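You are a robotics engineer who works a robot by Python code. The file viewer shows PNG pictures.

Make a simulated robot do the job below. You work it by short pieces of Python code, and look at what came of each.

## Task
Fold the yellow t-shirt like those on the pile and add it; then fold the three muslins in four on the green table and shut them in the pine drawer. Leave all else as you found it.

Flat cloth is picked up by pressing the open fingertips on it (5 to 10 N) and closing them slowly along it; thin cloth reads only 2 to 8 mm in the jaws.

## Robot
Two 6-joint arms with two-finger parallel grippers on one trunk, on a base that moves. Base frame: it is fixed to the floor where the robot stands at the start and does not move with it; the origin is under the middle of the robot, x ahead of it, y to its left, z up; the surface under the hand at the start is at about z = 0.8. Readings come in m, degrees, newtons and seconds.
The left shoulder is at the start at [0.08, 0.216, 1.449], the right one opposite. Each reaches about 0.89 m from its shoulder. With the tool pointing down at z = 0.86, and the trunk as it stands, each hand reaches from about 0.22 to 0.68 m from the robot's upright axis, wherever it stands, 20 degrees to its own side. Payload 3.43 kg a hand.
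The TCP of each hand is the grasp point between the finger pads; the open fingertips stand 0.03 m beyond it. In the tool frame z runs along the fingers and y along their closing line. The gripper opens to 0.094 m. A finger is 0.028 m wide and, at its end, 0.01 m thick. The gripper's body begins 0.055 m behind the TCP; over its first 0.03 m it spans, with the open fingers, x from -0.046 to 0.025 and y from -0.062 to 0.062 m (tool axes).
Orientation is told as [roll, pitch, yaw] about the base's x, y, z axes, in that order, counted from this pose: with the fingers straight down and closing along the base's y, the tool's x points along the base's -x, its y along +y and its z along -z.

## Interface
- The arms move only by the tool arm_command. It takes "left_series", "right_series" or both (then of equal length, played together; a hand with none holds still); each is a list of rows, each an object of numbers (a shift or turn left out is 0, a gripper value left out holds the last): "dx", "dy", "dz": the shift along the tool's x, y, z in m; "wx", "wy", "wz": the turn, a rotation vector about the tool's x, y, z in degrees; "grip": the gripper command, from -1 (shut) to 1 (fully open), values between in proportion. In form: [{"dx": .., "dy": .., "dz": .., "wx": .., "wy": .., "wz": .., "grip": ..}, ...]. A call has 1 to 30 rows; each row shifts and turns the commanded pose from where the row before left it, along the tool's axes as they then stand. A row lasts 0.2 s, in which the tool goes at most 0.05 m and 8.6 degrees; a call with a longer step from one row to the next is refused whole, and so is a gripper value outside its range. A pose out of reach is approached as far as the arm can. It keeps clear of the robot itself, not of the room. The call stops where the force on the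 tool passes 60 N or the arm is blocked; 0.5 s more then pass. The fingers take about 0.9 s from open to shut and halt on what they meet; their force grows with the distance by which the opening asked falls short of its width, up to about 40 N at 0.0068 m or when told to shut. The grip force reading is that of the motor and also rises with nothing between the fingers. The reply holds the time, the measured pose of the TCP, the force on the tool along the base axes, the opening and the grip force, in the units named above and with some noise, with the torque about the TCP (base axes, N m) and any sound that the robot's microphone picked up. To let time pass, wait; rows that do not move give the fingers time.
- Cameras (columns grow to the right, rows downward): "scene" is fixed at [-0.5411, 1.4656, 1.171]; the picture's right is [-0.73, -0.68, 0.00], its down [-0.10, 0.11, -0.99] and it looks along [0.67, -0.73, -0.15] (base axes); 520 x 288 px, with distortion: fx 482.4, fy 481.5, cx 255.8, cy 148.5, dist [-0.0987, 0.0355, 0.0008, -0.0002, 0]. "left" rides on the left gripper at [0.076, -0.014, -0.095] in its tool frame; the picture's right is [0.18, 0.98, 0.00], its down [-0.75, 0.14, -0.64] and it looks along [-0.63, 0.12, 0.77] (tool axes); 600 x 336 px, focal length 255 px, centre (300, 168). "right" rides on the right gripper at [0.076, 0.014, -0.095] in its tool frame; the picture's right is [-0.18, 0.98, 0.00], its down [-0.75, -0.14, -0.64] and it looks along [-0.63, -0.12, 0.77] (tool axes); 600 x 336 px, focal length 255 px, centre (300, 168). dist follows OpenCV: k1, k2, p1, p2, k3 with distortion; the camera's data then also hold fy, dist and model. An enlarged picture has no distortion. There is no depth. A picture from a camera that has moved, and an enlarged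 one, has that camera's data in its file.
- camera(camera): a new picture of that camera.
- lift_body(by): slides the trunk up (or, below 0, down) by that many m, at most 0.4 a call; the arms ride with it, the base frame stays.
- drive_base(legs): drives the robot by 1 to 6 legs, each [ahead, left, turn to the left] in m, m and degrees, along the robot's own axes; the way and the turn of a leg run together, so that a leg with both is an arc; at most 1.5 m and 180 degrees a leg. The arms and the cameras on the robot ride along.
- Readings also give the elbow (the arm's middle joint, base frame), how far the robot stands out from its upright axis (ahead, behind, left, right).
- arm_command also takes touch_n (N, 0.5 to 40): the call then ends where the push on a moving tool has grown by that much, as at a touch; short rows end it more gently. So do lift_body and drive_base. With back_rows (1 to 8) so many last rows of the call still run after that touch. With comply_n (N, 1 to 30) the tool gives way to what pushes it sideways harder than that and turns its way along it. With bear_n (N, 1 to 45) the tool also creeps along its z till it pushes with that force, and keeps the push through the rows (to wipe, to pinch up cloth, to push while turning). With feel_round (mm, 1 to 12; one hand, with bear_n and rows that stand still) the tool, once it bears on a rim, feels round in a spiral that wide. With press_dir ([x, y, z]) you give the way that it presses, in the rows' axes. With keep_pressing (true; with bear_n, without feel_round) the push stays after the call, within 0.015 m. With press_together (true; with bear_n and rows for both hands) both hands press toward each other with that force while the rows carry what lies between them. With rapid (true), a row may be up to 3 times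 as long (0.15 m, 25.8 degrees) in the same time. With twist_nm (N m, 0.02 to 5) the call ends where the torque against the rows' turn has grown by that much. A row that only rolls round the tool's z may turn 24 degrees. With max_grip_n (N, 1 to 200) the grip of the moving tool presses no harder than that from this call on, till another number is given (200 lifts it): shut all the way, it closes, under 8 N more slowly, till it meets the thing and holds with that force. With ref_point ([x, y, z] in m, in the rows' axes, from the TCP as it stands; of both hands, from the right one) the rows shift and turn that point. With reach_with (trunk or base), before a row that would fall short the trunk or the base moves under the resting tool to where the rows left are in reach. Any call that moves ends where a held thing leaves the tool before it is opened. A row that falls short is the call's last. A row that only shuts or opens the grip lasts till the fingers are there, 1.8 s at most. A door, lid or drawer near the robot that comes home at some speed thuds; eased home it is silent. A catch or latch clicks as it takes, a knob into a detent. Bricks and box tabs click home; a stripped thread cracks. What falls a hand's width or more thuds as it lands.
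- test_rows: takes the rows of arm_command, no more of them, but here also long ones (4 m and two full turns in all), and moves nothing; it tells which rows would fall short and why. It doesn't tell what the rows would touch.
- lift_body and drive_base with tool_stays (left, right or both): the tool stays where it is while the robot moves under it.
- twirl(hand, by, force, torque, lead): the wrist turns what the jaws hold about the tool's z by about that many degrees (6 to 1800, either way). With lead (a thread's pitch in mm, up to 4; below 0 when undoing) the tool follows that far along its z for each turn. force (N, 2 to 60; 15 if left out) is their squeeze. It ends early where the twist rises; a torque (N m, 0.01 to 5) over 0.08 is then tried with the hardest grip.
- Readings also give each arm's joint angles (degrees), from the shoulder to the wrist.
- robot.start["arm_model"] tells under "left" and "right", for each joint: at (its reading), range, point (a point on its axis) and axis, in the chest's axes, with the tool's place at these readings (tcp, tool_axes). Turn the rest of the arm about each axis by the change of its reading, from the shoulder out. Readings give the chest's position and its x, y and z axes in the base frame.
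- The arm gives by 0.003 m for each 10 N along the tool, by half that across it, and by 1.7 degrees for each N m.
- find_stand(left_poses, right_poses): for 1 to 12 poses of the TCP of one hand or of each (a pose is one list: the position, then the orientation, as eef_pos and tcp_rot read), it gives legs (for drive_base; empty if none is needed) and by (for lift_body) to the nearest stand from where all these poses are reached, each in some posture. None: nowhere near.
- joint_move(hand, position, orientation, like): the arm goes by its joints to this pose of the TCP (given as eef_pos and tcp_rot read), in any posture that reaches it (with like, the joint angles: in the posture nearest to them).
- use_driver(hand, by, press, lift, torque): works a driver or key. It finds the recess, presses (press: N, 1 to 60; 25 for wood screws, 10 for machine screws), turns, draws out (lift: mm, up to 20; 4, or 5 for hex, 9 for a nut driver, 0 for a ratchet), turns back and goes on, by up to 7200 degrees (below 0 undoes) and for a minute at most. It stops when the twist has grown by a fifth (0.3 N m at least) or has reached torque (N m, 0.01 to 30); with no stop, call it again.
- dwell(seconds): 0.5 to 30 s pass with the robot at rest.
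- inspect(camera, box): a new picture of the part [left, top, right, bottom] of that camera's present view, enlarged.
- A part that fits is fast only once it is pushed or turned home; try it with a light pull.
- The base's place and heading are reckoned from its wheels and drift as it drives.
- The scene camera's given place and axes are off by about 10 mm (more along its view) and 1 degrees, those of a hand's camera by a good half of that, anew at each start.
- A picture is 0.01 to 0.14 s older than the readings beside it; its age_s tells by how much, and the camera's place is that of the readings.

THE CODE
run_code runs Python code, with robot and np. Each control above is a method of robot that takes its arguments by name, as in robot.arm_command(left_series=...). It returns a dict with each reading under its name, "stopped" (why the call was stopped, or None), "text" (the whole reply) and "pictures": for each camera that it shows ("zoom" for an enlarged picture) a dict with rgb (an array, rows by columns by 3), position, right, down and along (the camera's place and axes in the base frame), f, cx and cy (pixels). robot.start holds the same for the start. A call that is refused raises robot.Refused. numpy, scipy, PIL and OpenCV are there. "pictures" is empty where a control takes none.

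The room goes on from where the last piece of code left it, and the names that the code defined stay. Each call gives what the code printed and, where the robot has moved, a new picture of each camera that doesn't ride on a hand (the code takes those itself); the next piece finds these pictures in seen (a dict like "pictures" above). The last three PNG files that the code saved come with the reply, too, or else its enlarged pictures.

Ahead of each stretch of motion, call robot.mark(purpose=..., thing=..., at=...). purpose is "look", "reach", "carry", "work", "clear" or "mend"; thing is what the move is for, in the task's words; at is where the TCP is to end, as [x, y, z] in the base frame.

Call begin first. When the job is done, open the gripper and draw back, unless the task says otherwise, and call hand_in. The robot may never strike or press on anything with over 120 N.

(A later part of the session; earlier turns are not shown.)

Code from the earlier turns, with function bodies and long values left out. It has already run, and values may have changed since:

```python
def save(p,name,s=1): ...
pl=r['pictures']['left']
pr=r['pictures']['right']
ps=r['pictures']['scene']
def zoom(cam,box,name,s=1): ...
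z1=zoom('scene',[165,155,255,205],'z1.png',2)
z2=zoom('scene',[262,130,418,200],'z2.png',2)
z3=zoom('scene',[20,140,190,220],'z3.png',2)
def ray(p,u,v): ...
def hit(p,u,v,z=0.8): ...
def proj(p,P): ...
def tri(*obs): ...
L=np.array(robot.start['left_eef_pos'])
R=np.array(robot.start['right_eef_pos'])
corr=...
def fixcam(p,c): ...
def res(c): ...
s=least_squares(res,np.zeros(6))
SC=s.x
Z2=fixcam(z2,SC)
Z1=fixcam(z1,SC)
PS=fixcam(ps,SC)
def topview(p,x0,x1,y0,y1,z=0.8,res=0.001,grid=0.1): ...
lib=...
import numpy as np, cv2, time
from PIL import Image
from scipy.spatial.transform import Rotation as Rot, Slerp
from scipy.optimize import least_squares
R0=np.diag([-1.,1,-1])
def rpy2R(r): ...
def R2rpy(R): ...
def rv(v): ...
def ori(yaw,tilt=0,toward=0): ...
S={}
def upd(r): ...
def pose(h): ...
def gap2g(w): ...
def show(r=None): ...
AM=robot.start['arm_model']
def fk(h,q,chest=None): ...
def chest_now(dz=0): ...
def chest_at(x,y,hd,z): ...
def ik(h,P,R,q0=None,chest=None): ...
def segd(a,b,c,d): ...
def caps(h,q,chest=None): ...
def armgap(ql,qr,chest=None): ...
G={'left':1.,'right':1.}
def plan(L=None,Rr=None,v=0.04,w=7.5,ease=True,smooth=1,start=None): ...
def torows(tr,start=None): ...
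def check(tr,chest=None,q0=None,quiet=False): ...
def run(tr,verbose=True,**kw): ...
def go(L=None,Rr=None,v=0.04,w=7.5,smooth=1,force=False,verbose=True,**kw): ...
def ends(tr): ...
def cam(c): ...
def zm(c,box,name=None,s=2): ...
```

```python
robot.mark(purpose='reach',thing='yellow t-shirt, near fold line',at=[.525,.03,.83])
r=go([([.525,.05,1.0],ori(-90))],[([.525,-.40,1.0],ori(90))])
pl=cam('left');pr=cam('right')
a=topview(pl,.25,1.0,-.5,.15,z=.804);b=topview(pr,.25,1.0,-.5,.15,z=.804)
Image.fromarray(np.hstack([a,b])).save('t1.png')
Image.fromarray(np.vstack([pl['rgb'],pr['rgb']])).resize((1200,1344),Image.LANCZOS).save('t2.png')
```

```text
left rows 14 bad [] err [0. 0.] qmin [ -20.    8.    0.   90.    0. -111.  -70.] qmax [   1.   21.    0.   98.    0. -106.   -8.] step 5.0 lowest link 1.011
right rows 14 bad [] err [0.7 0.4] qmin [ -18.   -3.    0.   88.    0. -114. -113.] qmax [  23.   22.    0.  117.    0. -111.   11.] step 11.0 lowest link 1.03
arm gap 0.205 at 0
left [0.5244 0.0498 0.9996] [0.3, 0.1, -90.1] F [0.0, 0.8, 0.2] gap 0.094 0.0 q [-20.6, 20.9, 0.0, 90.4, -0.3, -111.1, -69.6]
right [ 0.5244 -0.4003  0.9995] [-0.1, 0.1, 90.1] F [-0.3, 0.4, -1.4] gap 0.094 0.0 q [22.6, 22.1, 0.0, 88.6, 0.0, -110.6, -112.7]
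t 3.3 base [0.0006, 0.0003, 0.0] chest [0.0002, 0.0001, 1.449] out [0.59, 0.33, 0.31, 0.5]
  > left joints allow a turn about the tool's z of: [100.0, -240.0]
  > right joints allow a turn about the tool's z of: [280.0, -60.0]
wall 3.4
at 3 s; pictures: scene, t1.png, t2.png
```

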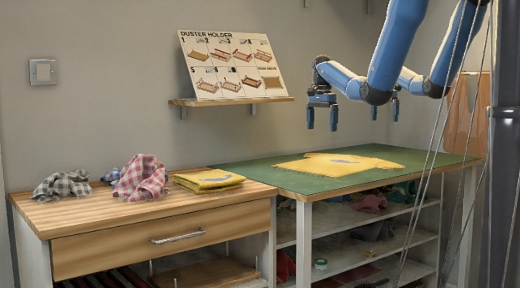

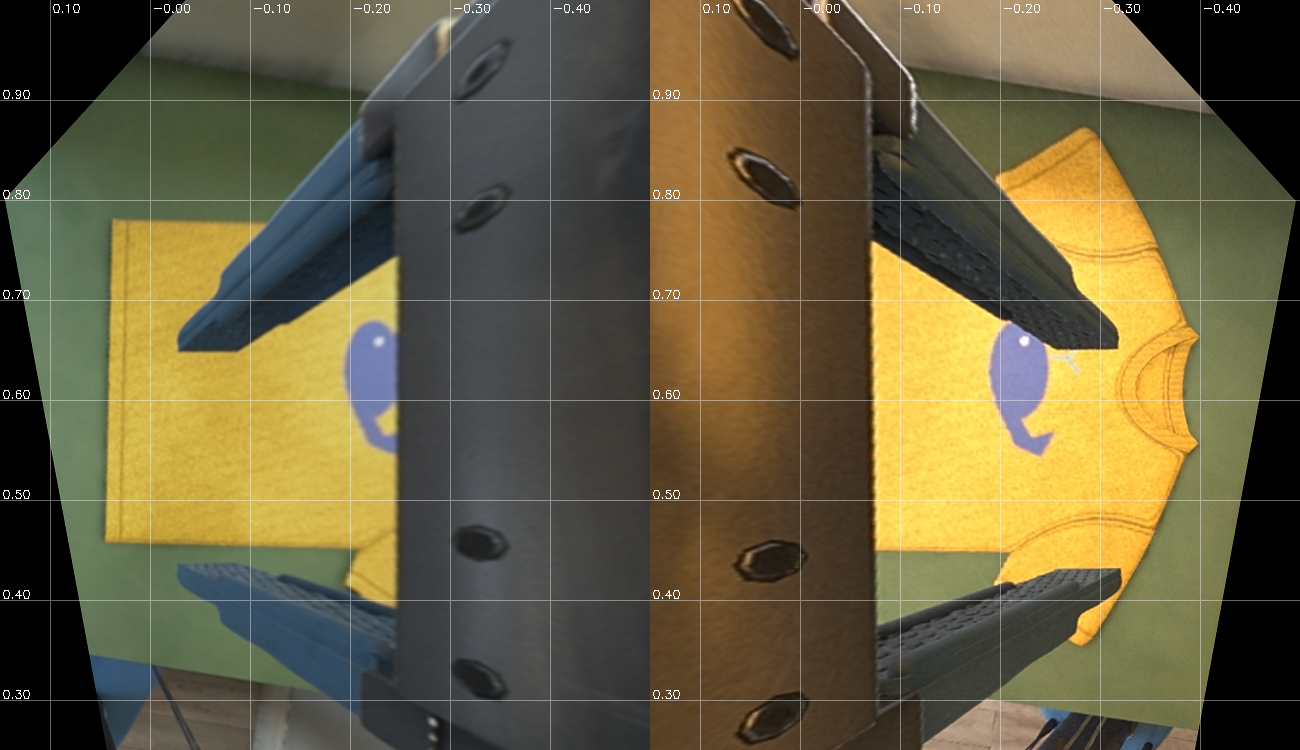

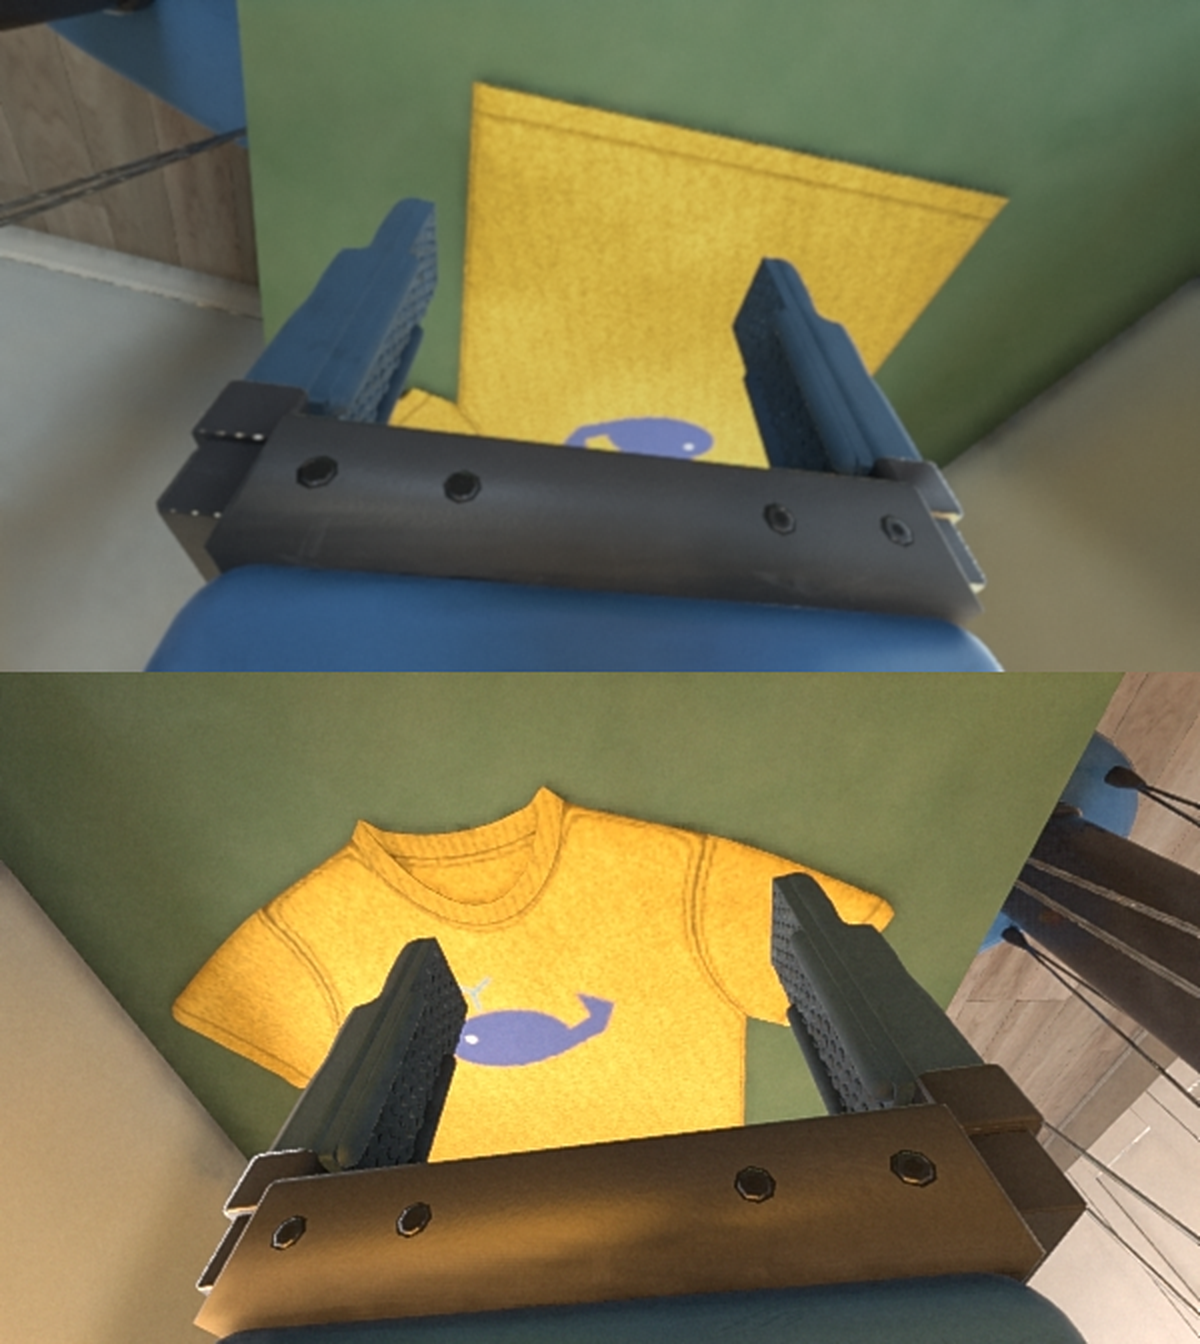

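```python
PL1,PR1=pl,pr
for h,p in(('left',pl),('right',pr)):
    P,R=pose(h)
    print(h,[ (proj(p,P+R@np.array([x,y,.03]))[0]*2).round() for y in(-.047,.047) for x in(.014,-.014)])
print('wire anchors',[hit(pr,u/2,v/2,z) for u,v in((1120,106),(1012,263)) for z in(.2,.3)], [hit(pl,u/2,v/2,z) for u,v in((245,135),(55,30),(240,10)) for z in(.2,.3)])
zs=zm('scene',[295,85,405,135],'z1.png'); zsr=robot.inspect(camera='scene',box=[295,85,405,135])['pictures']['zoom']
z4=robot.inspect(camera='scene',box=[265,140,345,185])['pictures']['zoom']; save(z4,'z2.png',2)
z5=robot.inspect(camera='scene',box=[335,135,415,180])['pictures']['zoom']; save(z5,'z3.png',2)
```

```text
left [array([433., 186.]), array([435., 276.]), array([777., 245.]), array([741., 323.])]
right [array([425., 246.]), array([461., 323.]), array([772., 186.]), array([769., 277.])]
wire anchors [array([-0.2917, -0.0749,  0.2   ]), array([-0.202 , -0.1197,  0.3   ]), array([-0.2153,  0.2192,  0.2   ]), array([-0.1341,  0.1415,  0.3   ])] [array([-0.0301, -0.2759,  0.2   ]), array([ 0.0301, -0.2311,  0.3   ]), array([-0.2725, -0.1619,  0.2   ]), array([-0.1852, -0.1299,  0.3   ]), array([ 0.009 , -0.0836,  0.2   ]), array([ 0.0649, -0.0603,  0.3   ])]
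at 3 s; pictures: z1.png, z2.png, z3.png
```

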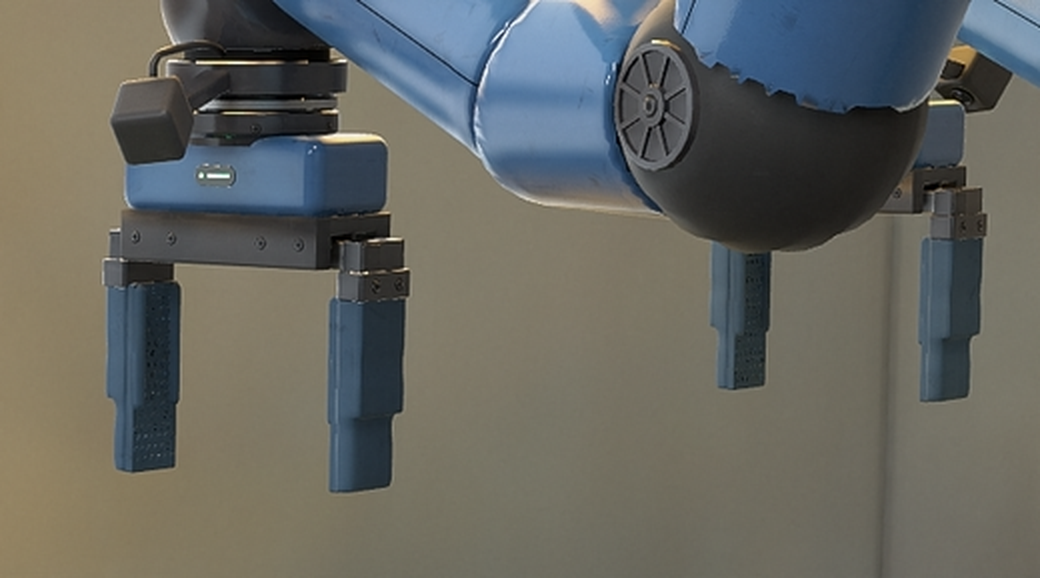

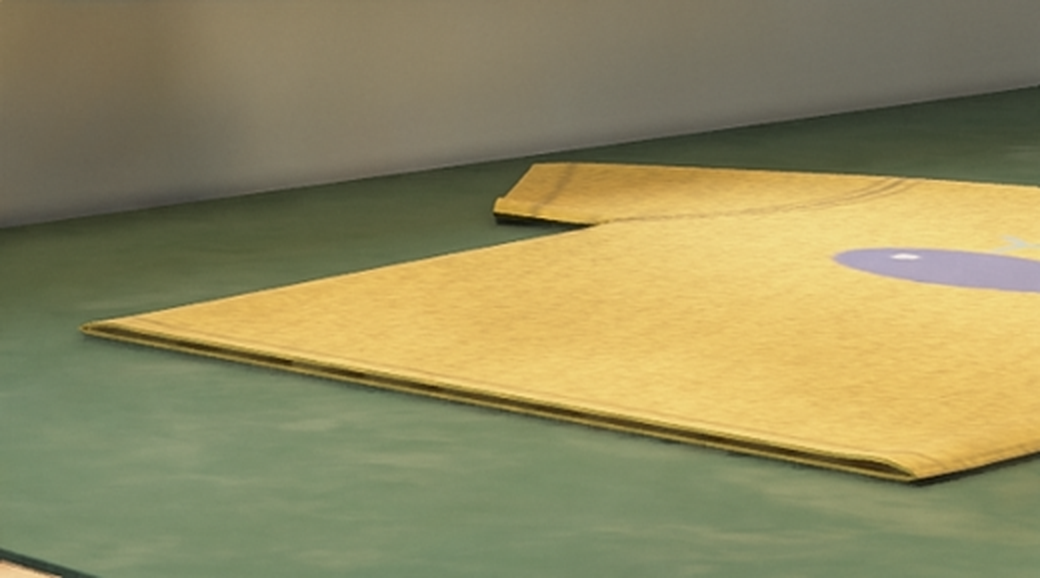

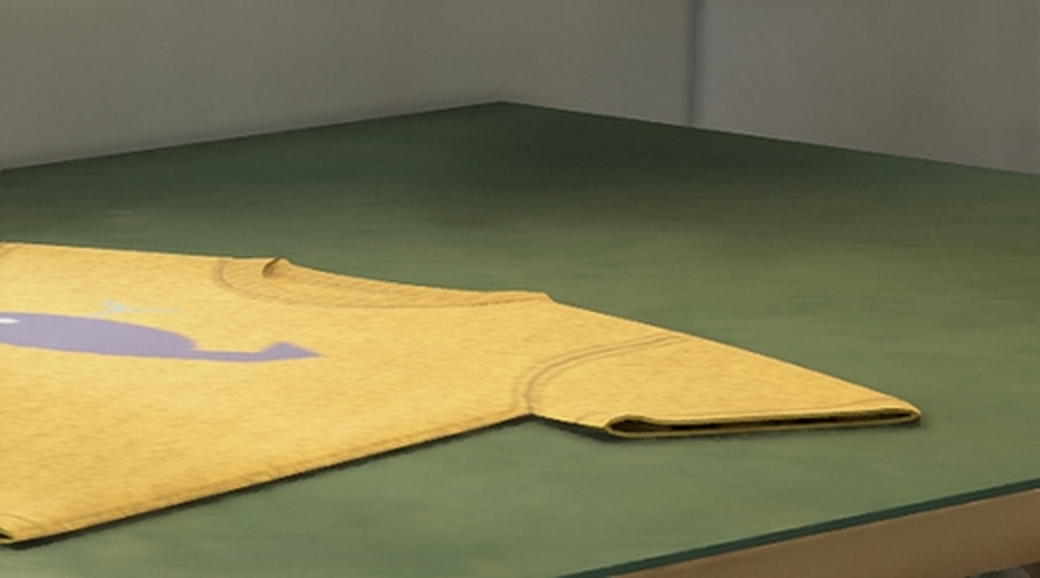

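```python
pl0=dict(position=np.array([0.4004,0.2203,1.0336]),right=np.array([-0.1839,0.983,-0.0017]),down=np.array([0.753,0.142,0.6425]),along=np.array([0.6318,0.1169,-0.7662]),f=254.6,cx=300.,cy=168.)
pr0=dict(position=np.array([0.3034,-0.0763,1.0685]),right=np.array([0.1841,0.9829,0.0014]),down=np.array([0.7528,-0.1419,0.6427]),along=np.array([0.6319,-0.1173,-0.7661]),f=254.6,cx=300.,cy=168.)
def fixhand(p,c):
    q=dict(p); M=np.stack([p['right'],p['down'],p['along']],1); q['position']=np.array(p['position'])+M@c[:3]
    M=M@Rot.from_rotvec(c[3:6]).as_matrix(); q['right'],q['down'],q['along']=M.T; return q
OB={'A':[('r',pr0,871,213),('l',pl0,150,8),('l',PL1,474,82),('s',z4,916,478)],
'B':[('l',PL1,1008,199),('s',z4,82,328)],
'C':[('r',pr0,232,151),('r',PR1,893,240),('s',z5,920,413)],
'D':[('r',pr0,436,221),('l',PL1,413,389),('s',z5,608,429)],
'E':[('r',PR1,545,115),('r',pr0,265,428),('s',z5,548,294)],
'F':[('r',PR1,360,149),('s',z5,283,259)],
'G':[('r',PR1,173,343),('s',z4,535,165)],
'H':[('l',PL1,689,447),('r',PR1,472,367),('s',z4,905,257),('r',pr0,507,479)],
'J':[('r',PR1,745,345),('s',z5,530,413)],
'K':[('r',pr0,90,606),('s',z5,500,101)]}
ZP={'A':.803,'B':.803,'C':.803,'D':.803,'E':.804,'F':.804,'G':.804,'H':.806,'J':.803,'K':.8}
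L1,_=pose('left');R1,_=pose('right')
FT=[(z2,177,229,L+[0,.052,0]),(z2,309,204,L+[0,-.052,0]),(z2,707.5,108,R+[0,.052,0]),(z2,807.5,91,R+[0,-.052,0]),
    (zsr,145,469,L1+[.052,0,0]),(zsr,360.5,489,L1+[-.052,0,0]),(zsr,742,387,R1+[.052,0,0]),(zsr,945,400,R1+[-.052,0,0])]
names=list(OB)
def bres(x):
    c={'s':x[:6],'l':x[6:12],'r':x[12:18]}; tip=x[18]; zt=x[19]; out=[]
    for i,n in enumerate(names):
        P=x[20+3*i:23+3*i]
        for k,p,u,v in OB[n]:
            q=fixcam(p,c[k]) if k=='s' else fixhand(p,c[k])
            out+=list((proj(q,P)[0]-[u/2,v/2])/(1.5 if k=='s' else 1.0))
        out.append((P[2]-ZP[n]-zt)/0.0015)
    for p,u,v,P in FT: out+=list((proj(fixcam(p,c['s']),P-[0,0,tip])[0]-[u/2,v/2])/1.0)
    return np.r_[out,x[:3]/.012,x[3:6]/.02,x[6:9]/.004,x[9:12]/.008,x[12:15]/.004,x[15:18]/.008,(tip-.03)/.004,zt/.01]
x0=np.r_[SC,np.zeros(12),.03,0,np.concatenate([hit(OB[n][0][1],OB[n][0][2]/2,OB[n][0][3]/2) for n in names])]
s=least_squares(bres,x0,loss='soft_l1'); x=s.x
print(x[:6],np.degrees(x[3:6]));print(x[6:12],x[12:18],x[18:20]); print(np.round(s.fun,1))
for i,n in enumerate(names): print(n,x[20+3*i:23+3*i])
SC=x[:6];HC={'left':x[6:12],'right':x[12:18]};ZT=0.8+x[19]
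Z1=fixcam(z1,SC)
for n,(u,v,z) in dict(a=(355,458,ZT),b=(900,355,ZT+.006),c=(88,322,ZT+.004),wallc=(476,130,ZT)).items(): print(n,hit(Z1,u/2,v/2,z))
for zz in(.835,.84,.845): print(zz,[hit(Z1,u/2,v/2,zz) for u,v in((405,350),(938,265),(98,234),(610,163))])
print(tri((Z1,405/2,360/2),(fixhand(pl0,HC['left']),1029/2,455/2)))
```

```text
[-0.2001  0.3032  0.1166  0.0391  0.0093  0.027 ] [2.2424 0.5342 1.5455]
[-0.0008 -0.005   0.002   0.0134  0.0174  0.0222] [-0.0004 -0.0187 -0.0662  0.0389  0.0068  0.0166] [ 0.0249 -0.031 ]
[-37.6  21.2   1.6   0.3  -2.1  -0.    1.   -0.    0.6  21.1  -0.1   5.9
  -0.   -1.2  -0.1  -0.3   0.4  -0.9  -1.4   0.7   3.3  -4.7   0.8 -22.1
  -0.5  -1.2   4.4   1.1   1.2  -0.2  -0.9   0.1  -5.2  -0.7  -1.5   2.1
  -1.5  -3.5  -3.2  -0.5   0.2  -0.   -0.   -0.8  -0.7  -1.5  -0.5   0.
   0.4  -0.6   0.2  -1.4   1.4  -0.1   0.8  -1.6  -0.8   0.5   2.2   0.9
  -0.2   0.4  -3.7  -0.7  30.6  -7.8  16.7  -7.6 459.6 526.1 429.6 512.9
  19.    4.6   0.2   4.  -30.3  -1.2 -47.   -0.9 -16.7  25.3   9.7   2.
   0.5   1.3  -0.2  -1.2   0.5   1.7   2.2   2.8  -0.1  -4.7 -16.6   4.9
   0.8   2.1  -1.3  -3.1]
A [0.4581 0.047  0.773 ]
B [0.8484 0.039  0.7703]
C [ 0.3061 -0.3093  0.7769]
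D [ 0.3783 -0.2103  0.7737]
E [ 0.5476 -0.4478  0.7708]
F [ 0.6764 -0.4527  0.7723]
G [ 0.9224 -0.3257  0.7719]
H [ 0.6714 -0.2467  0.7749]
J [ 0.4199 -0.2268  0.7753]
K [ 0.8237 -0.8877  0.768 ]
a [0.725  0.6243 0.769 ]
b [0.6635 0.4222 0.775 ]
c [0.9395 0.5804 0.773 ]
wallc [1.0991 0.2578 0.769 ]
0.835 [array([0.627 , 0.6786, 0.835 ]), array([0.5753, 0.4877, 0.835 ]), array([0.8377, 0.6461, 0.835 ]), array([0.7818, 0.4551, 0.835 ])]
0.84 [array([0.6118, 0.6906, 0.84  ]), array([0.5607, 0.5019, 0.84  ]), array([0.8203, 0.6585, 0.84  ]), array([0.765 , 0.4696, 0.84  ])]
0.845 [array([0.5967, 0.7027, 0.845 ]), array([0.5462, 0.516 , 0.845 ]), array([0.8028, 0.6709, 0.845 ]), array([0.7482, 0.4841, 0.845 ])]
(array([0.6733, 0.6304, 0.7966]), [0.019362521770239876, 0.019362521770239942])
at 3 s; pictures: none, as the robot has not moved
```

```python
L0=np.array(robot.start['left_eef_pos']);R00=np.array(robot.start['right_eef_pos'])
FT=[(z2,177,229,L0+[0,.052,0]),(z2,309,204,L0+[0,-.052,0]),(z2,707.5,108,R00+[0,.052,0]),(z2,807.5,91,R00+[0,-.052,0]),
    (zsr,145,469,L1+[.052,0,0]),(zsr,360.5,489,L1+[-.052,0,0]),(zsr,742,387,R1+[.052,0,0]),(zsr,945,400,R1+[-.052,0,0])]
x0[:6]=0
s=least_squares(bres,x0); s=least_squares(bres,s.x,loss='soft_l1'); x=s.x
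print(x[:6],np.degrees(x[3:6]));print(x[6:12],x[12:18],x[18:20]); print(np.round(s.fun,1))
for i,n in enumerate(names): print(n,x[20+3*i:23+3*i])
SC=x[:6];HC={'left':x[6:12],'right':x[12:18]};ZT=0.8+x[19]
Z1=fixcam(z1,SC)
for n,(u,v,z) in dict(a=(355,458,ZT),b=(900,355,ZT+.006),c=(88,322,ZT+.004),wallc=(476,130,ZT)).items(): print(n,hit(Z1,u/2,v/2,z))
for zz in(.835,.84,.845): print(zz,[hit(Z1,u/2,v/2,zz) for u,v in((405,350),(938,265),(98,234),(610,163))])
print(tri((Z1,405/2,360/2),(fixhand(pl0,HC['left']),1029/2,455/2)))
```

```text
[ 0.0008 -0.0051 -0.0017  0.0122 -0.0046  0.035 ] [ 0.6969 -0.2617  2.0061]
[ 0.0003 -0.0011 -0.0071  0.0019  0.0015  0.0016] [-0.002  -0.004  -0.0043  0.0034 -0.0041  0.0036] [ 0.0321 -0.0024]
[-0.1  0.3 -0.1  0.3  0.2 -0.8  1.  -0.  -0.1  0.1  0.   0.1  0.1  0.1
 -0.1  0.4 -0.   0.4  0.2  0.5  0.2 -0.7 -0.2 -0.2 -0.2 -0.6  0.4  0.7
  0.1  0.  -1.1 -1.  -1.  -0.4 -0.4  0.4 -0.4 -0.5 -0.5 -0.2  0.  -0.2
 -0.1  0.3  0.7  0.1  0.4 -0.1  0.1  0.2 -0.3  0.5 -0.1 -0.7  0.5 -0.3
 -0.3 -0.2 -0.3  0.3  0.6  0.2  0.2  0.   0.1 -0.1  0.1 -0.3  0.4  0.2
 -0.  -0.4  0.   0.4 -0.9 -0.1  0.7 -0.   0.2 -0.   0.1 -0.4 -0.1  0.6
 -0.2  1.8  0.1 -0.3 -1.8  0.2  0.2  0.2 -0.5 -1.  -1.1  0.4 -0.5  0.5
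  0.5 -0.2]
A [0.4571 0.05   0.8004]
B [0.7881 0.0414 0.8007]
C [ 0.3559 -0.286   0.8008]
D [ 0.4134 -0.1963  0.8016]
E [ 0.5578 -0.4034  0.801 ]
F [ 0.6663 -0.4056  0.8013]
G [ 0.8756 -0.2969  0.8025]
H [ 0.6624 -0.2309  0.8024]
J [ 0.45   -0.2129  0.8001]
K [ 0.831  -0.8267  0.7976]
a [0.6404 0.5477 0.7976]
b [0.6    0.3794 0.8036]
c [0.8209 0.5076 0.8016]
wallc [0.9903 0.2179 0.7976]
0.835 [array([0.6051, 0.5571, 0.835 ]), array([0.5756, 0.3871, 0.835 ]), array([0.7926, 0.5226, 0.835 ]), array([0.7612, 0.3505, 0.835 ])]
0.84 [array([0.5879, 0.5706, 0.84  ]), array([0.5589, 0.4032, 0.84  ]), array([0.7727, 0.5366, 0.84  ]), array([0.7417, 0.3671, 0.84  ])]
0.845 [array([0.5708, 0.5841, 0.845 ]), array([0.5422, 0.4192, 0.845 ]), array([0.7527, 0.5507, 0.845 ]), array([0.7222, 0.3837, 0.845 ])]
(array([0.6147, 0.5498, 0.8298]), [0.00039617600766874366, 0.0003961760076685653])
at 3 s; pictures: none, as the robot has not moved
```

```python
lib2=r'''
def cam(c):
    p=robot.camera(camera=c)['pictures'][c]
    return fixcam(p,SC) if c=='scene' else fixhand(p,HC[c])
def zm(c,box,name=None,s=2):
    p=robot.inspect(camera=c,box=[int(b) for b in box])['pictures']['zoom']
    if name: save(p,name,s)
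    return fixcam(p,SC) if c=='scene' else fixhand(p,HC[c])
def zat(c,P,size,name=None,s=2,p=None):
    """enlarge around a point; size in m across"""
    p=p or cam(c); u,v=proj(p,np.array(P,float))[0]; H,W=p['rgb'].shape[:2]
    d=(np.array(P)-p['position'])@p['along']; w=min(W,size/d*p['f']); hh=w*H/W
    l=np.clip(u-w/2,0,W-w); t=np.clip(v-hh/2,0,H-hh)
    return zm(c,[l,t,l+w,t+hh],name,s)
def pinch(hands,n=8,press=4,close=8):
    ser={}
    for h in hands:
        g0=G[h]; ser[h+'_series']=[dict(grip=g0)]*press+[dict(grip=float(g0+(-1-g0)*(i+1)/close)) for i in range(close)]+[dict(grip=-1.)]*1; G[h]=-1.
    r=upd(robot.arm_command(bear_n=n,**ser)); show(r); return r
def hands_png(name='h.png',s=1.6):
    a=cam('left');b=cam('right'); im=Image.fromarray(np.vstack([a['rgb'],b['rgb']]).astype(np.uint8)); im.resize((int(600*s),int(672*s)),Image.LANCZOS).save(name); return a,b
'''
exec(lib2)
robot.mark(purpose='reach',thing='yellow t-shirt, near fold line',at=[.535,.028,.83])
g=gap2g(.06)
r=go([([.535,.028,.88],ori(-91.3),g),([.535,.028,.838],None)],[([.526,-.358,.88],ori(88.7),g),([.526,-.358,.838],None)],v=[.04,.02])
robot.mark(purpose='work',thing='yellow t-shirt: pinch the near fold line',at=[.535,.028,.83])
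r=pinch(['left','right'])
hands_png(); z=zat('scene',[.58,-.15,.84],.6,'z1.png')
```

```text
left rows 7 bad [] err [0. 0.] qmin [ -22.   21.    0.   55.   -0. -105.  -69.] qmax [-21.  25.   0.  85.  -0. -80. -69.] step 7.0 lowest link 0.906
right rows 7 bad [] err [0. 0.] qmin [  18.   19.    0.   63.   -0. -105. -111.] qmax [  21.   20.    0.   85.    0.  -83. -106.] step 5.0 lowest link 0.906
arm gap 0.271 at 4
left [0.5353 0.0283 0.8381] [-0.3, 0.0, -91.0] F [-1.3, -0.2, -0.3] gap 0.0612 0.0 q [-22.3, 25.1, 0.0, 54.6, 0.1, -80.0, -68.6]
right [ 0.5265 -0.3575  0.8379] [0.1, -0.3, 88.4] F [-0.8, 0.6, -0.3] gap 0.0612 0.0 q [17.8, 20.0, 0.0, 62.5, 0.3, -82.7, -106.2]
t 5.2 base [0.0006, 0.0003, 0.0] chest [0.0003, -0.0, 1.449] out [0.59, 0.33, 0.31, 0.46]
  > left joints allow a turn about the tool's z of: [100.0, -240.0]
  > right joints allow a turn about the tool's z of: [270.0, -60.0]
wall 3.9
STOPPED: stopped in row 11 (right hand): the held thing left the tool; the commanded pose is now the measured one
left [0.5367 0.0276 0.8327] [0.1, 0.1, -91.3] F [-1.2, -0.6, 3.6] gap 0.0078 0.2 q [-22.4, 25.7, 0.0, 52.5, -0.2, -78.2, -68.9]
right [ 0.5271 -0.3572  0.8332] [-0.4, 0.1, 88.8] F [-0.4, 0.6, 2.8] gap 0.0078 0.1 q [17.6, 20.1, 0.0, 61.5, 0.0, -81.2, -106.4]
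t 8.6 base [0.0006, 0.0003, 0.0] chest [-0.0006, 0.0003, 1.4488] out [0.59, 0.33, 0.31, 0.46]
  > left joints allow a turn about the tool's z of: [100.0, -240.0]
  > right joints allow a turn about the tool's z of: [270.0, -60.0]
  > stopped in row 11 (right hand): the held thing left the tool; the commanded pose is now the measured one
at 9 s; pictures: scene, h.png, z1.png
```

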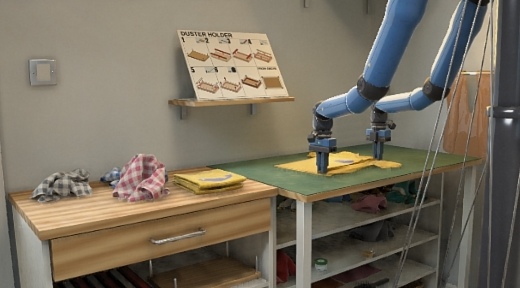

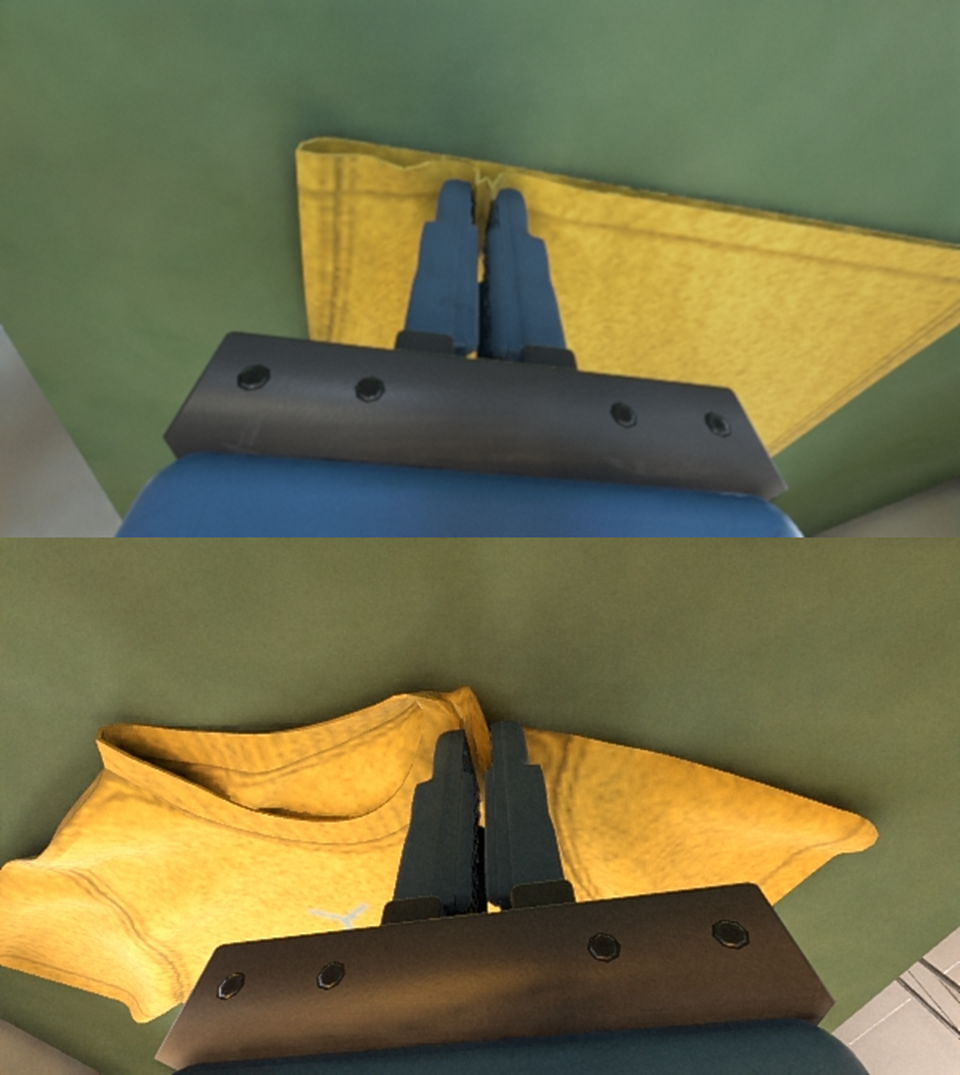

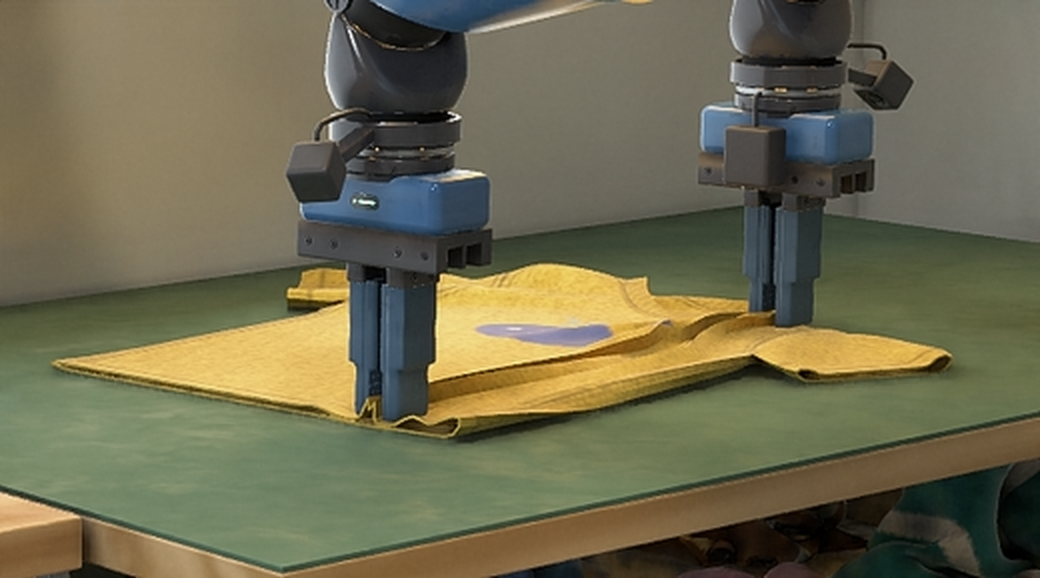

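```python
z=zat('scene',[.52,.04,.815],.14,'z1.png')
z=zm('left',[170,60,390,183],'z2.png')
z=zm('right',[190,60,410,183],'z3.png')
```

```text
at 9 s; pictures: z1.png, z2.png, z3.png
```

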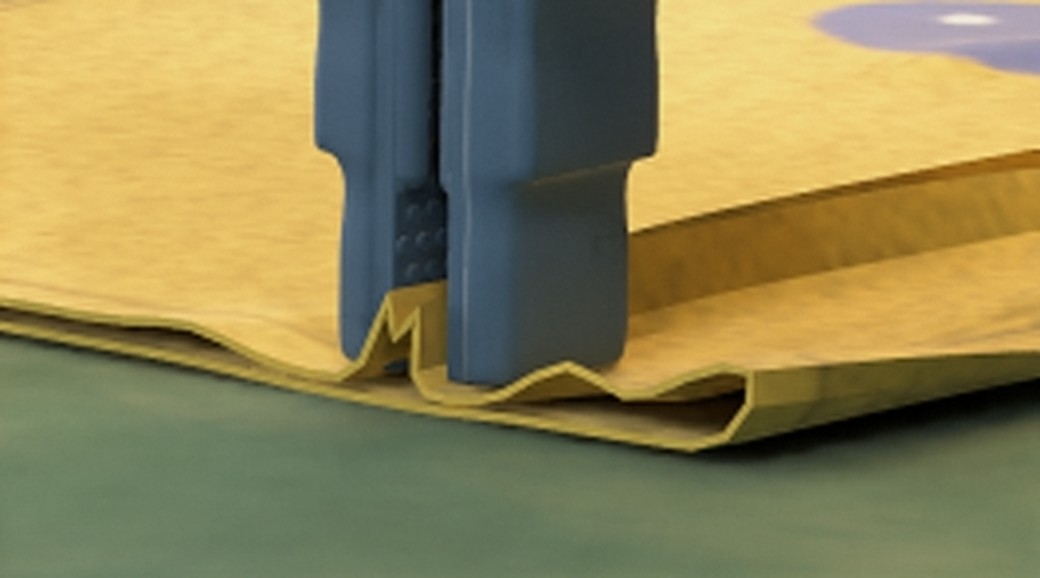

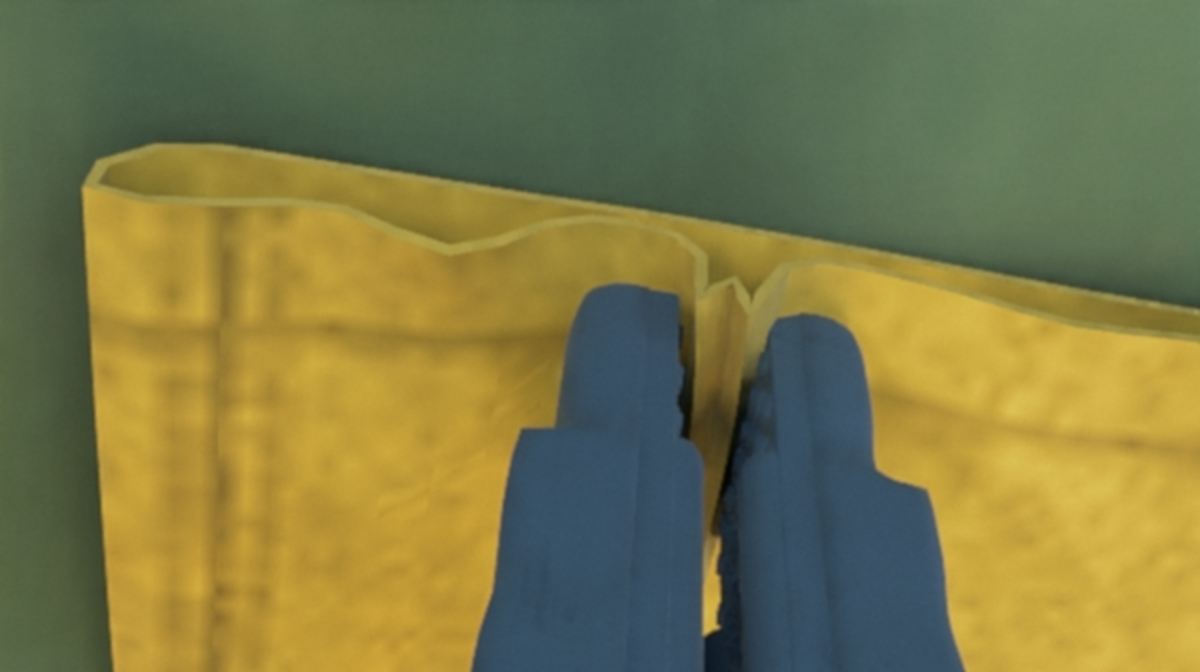

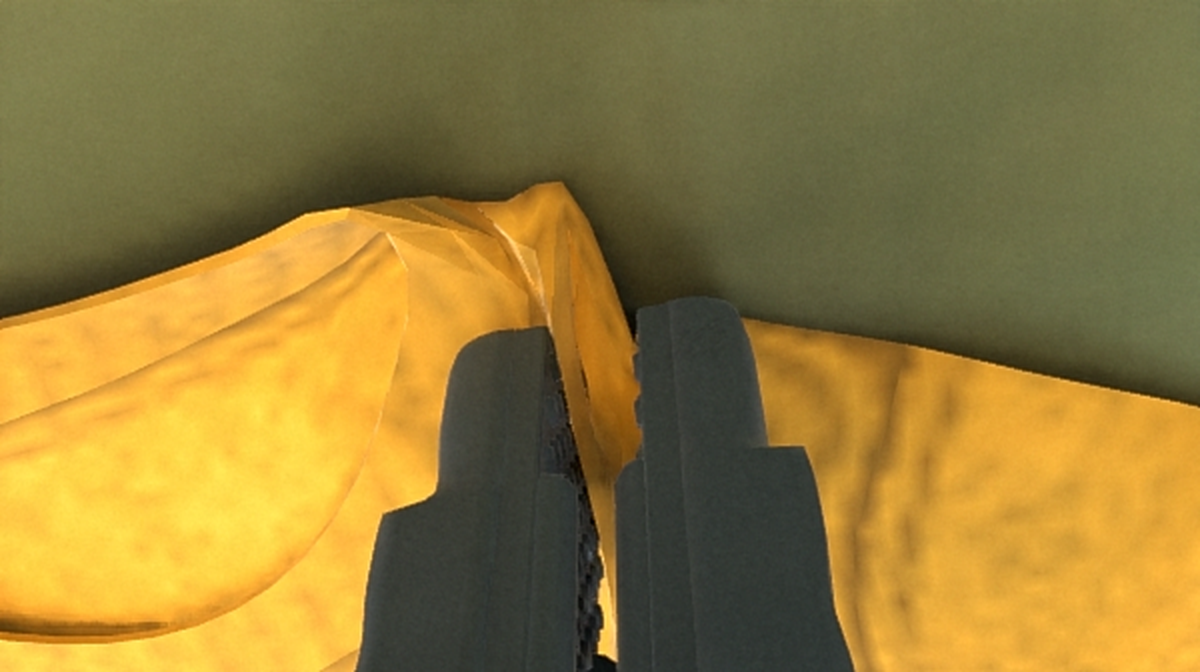

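```python
robot.mark(purpose='mend',thing='yellow t-shirt: let the top layer go, take the hem corner instead',at=[.465,.03,.86])
G['left']=gap2g(.0078); G['right']=-1.
gl=[gap2g(w) for w in(.018,.031,.044,.056,.061)]
r=upd(robot.arm_command(left_series=[dict(grip=g) for g in gl],right_series=[dict(grip=-1.)]*5)); G['left']=gl[-1]; show(r)
r=go([([.533,.028,.858],None),([.465,.03,.865],None,gap2g(.05))],None,v=.03)
z=zm('left',[120,20,480,222],'z2.png'); z=zm('right',[190,60,410,183],'z3.png')
z=zat('scene',[.50,.04,.815],.25,'z1.png')
```

```text
left [0.5367 0.0274 0.8326] [-0.1, 0.0, -91.4] F [-1.1, -0.6, 4.2] gap 0.0608 0.1 q [-22.4, 25.8, 0.0, 52.3, 0.0, -78.2, -69.0]
right [ 0.5275 -0.357   0.8332] [-0.5, 0.1, 88.9] F [0.0, 1.0, 3.1] gap 0.0035 32.1 q [17.5, 20.1, 0.0, 61.4, 0.0, -81.1, -106.4]
t 15.6 base [0.0006, 0.0003, 0.0] chest [-0.0004, 0.0001, 1.449] out [0.59, 0.33, 0.31, 0.46]
  > left joints allow a turn about the tool's z of: [100.0, -240.0]
  > right joints allow a turn about the tool's z of: [270.0, -60.0]
left rows 5 bad [] err [0. 0.] qmin [-26.  12.   0.  60.   0. -91. -69.] qmax [-23.  23.   0.  79.   0. -83. -66.] step 7.0 lowest link 0.919
arm gap 0.25 at 4
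left [0.4648 0.0301 0.8637] [0.1, 0.0, -91.4] F [0.6, -0.5, 0.9] gap 0.0511 0.0 q [-25.8, 11.5, 0.0, 79.3, 0.0, -90.7, -65.6]
right [ 0.5276 -0.357   0.8331] [-0.4, 0.1, 88.8] F [-0.5, 0.9, 3.4] gap 0.0035 32.1 q [17.6, 20.1, 0.0, 61.5, 0.0, -81.1, -106.4]
t 17.1 base [0.0006, 0.0003, 0.0] chest [-0.0, 0.0002, 1.449] out [0.58, 0.33, 0.31, 0.46]
  > left joints allow a turn about the tool's z of: [100.0, -230.0]
wall 13.0
at 17 s; pictures: scene, z2.png, z3.png, z1.png
```

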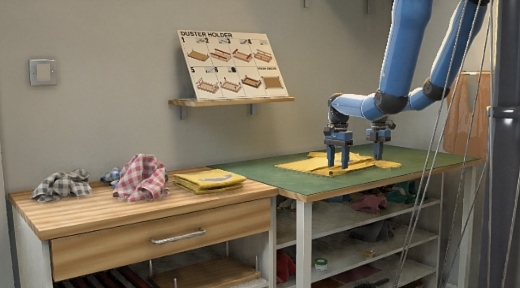

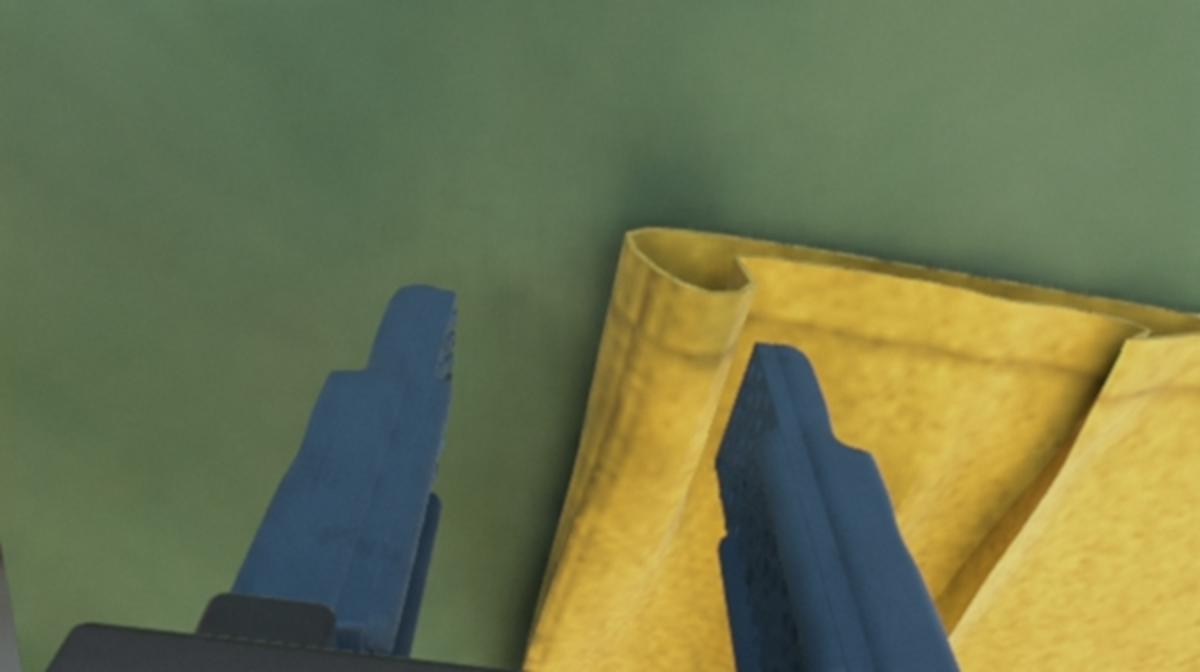

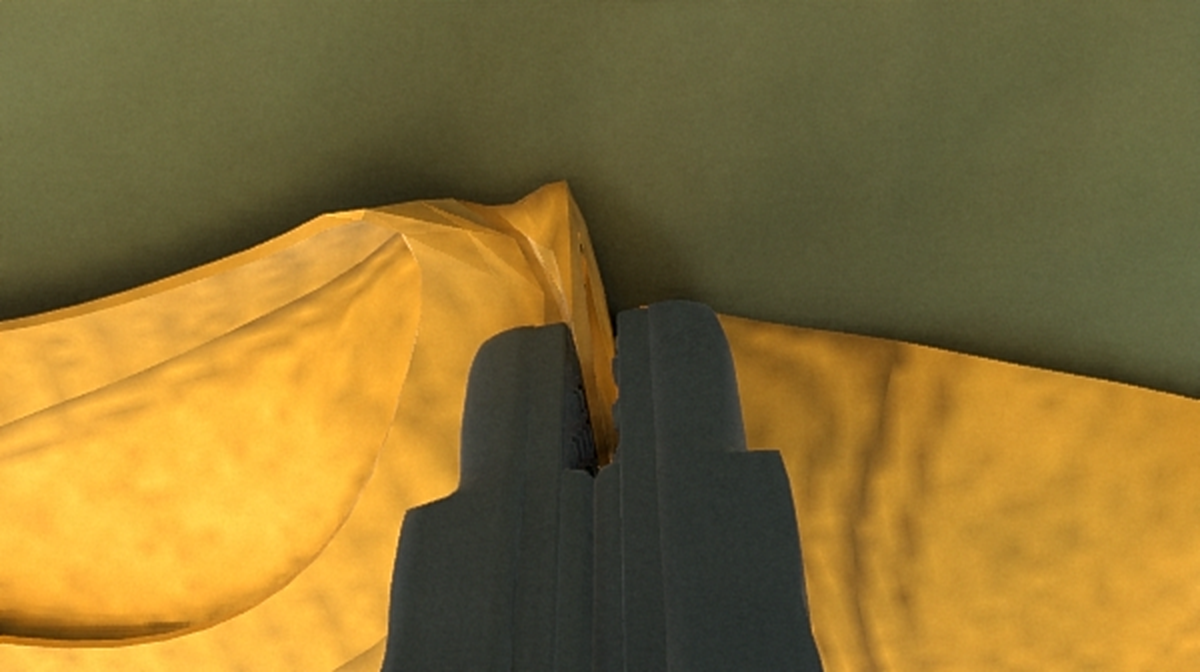

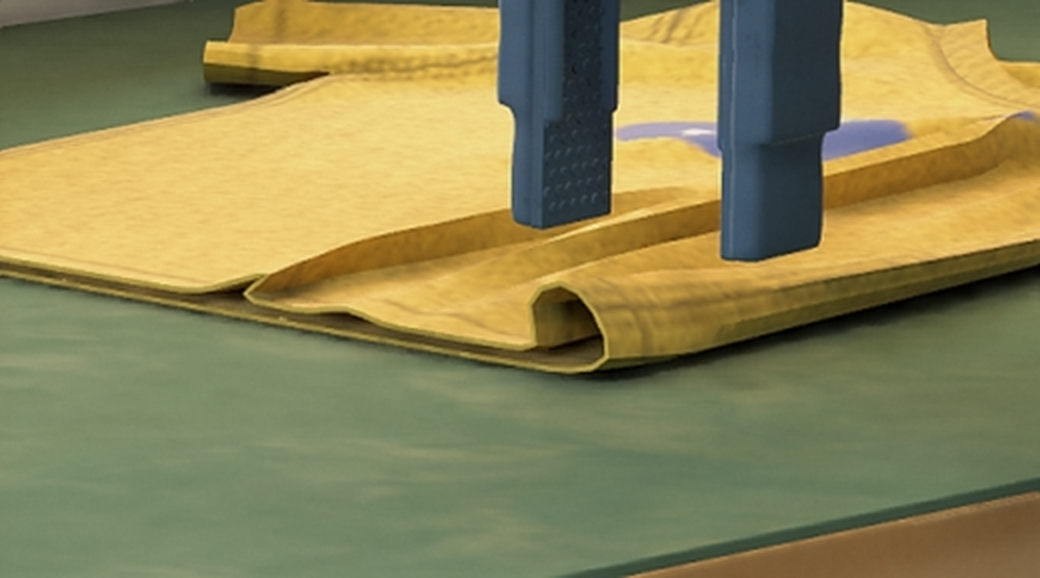

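```python
zl=zm('left',[120,20,480,222]); zs=z
a=tri((zl,627/2,235/2),(zs,606/2,362/2)); b=tri((zl,738/2,258/2),(zs,533/2,348/2)); c=tri((zl,715/2,292/2),(zs,560/2,287/2)); print(a,b,c)
xc=(a[0][0]+b[0][0])/2; yc=a[0][1]-.016
robot.mark(purpose='reach',thing='yellow t-shirt, hem corner',at=[xc,yc,.833])
r=go([([xc,yc,.86],None,gap2g(.04)),([xc,yc,.835],None)],None,v=.02)
r=pinch(['left'],n=6,press=2,close=4)
z=zm('left',[170,60,390,183],'z2.png'); z=zat('scene',[.48,.04,.815],.2,'z1.png')
```

```text
(array([0.469 , 0.0461, 0.8034]), [0.0012954248090605383, 0.0012954248090605593]) (array([0.4917, 0.0447, 0.8033]), [0.0011186392162142176, 0.0011186392162142174]) (array([0.485 , 0.044 , 0.8191]), [0.0006987330222801978, 0.0006987330222803273])
left rows 4 bad [] err [0. 0.] qmin [-25.  13.   0.  69.  -0. -89. -67.] qmax [-25.  15.   0.  76.  -0. -84. -66.] step 3.0 lowest link 0.903
arm gap 0.254 at 0
left [0.4805 0.0307 0.8349] [0.1, 0.0, -91.4] F [-1.8, -0.9, 1.0] gap 0.0402 0.1 q [-24.8, 14.8, 0.0, 69.5, 0.0, -84.2, -66.6]
right [ 0.5276 -0.357   0.8331] [-0.4, 0.1, 88.8] F [-0.3, 0.8, 3.3] gap 0.0035 31.7 q [17.6, 20.1, 0.0, 61.5, 0.0, -81.1, -106.4]
t 18.4 base [0.0006, 0.0003, 0.0] chest [-0.0, 0.0002, 1.449] out [0.58, 0.33, 0.31, 0.46]
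  > left joints allow a turn about the tool's z of: [100.0, -230.0]
wall 9.9
left [0.4813 0.03   0.8323] [0.2, -0.1, -91.3] F [-1.3, -1.1, 5.9] gap 0.0027 40.0 q [-24.8, 15.1, 0.0, 68.6, 0.0, -83.5, -66.5]
right [ 0.5275 -0.3571  0.8332] [-0.5, 0.1, 88.8] F [0.3, 1.2, 2.9] gap 0.0035 32.1 q [17.5, 20.1, 0.0, 61.4, 0.0, -81.1, -106.4]
t 20.8 base [0.0006, 0.0003, 0.0] chest [-0.0004, 0.0001, 1.449] out [0.58, 0.33, 0.31, 0.46]
  > left joints allow a turn about the tool's z of: [100.0, -230.0]
at 21 s; pictures: scene, z2.png, z1.png
```

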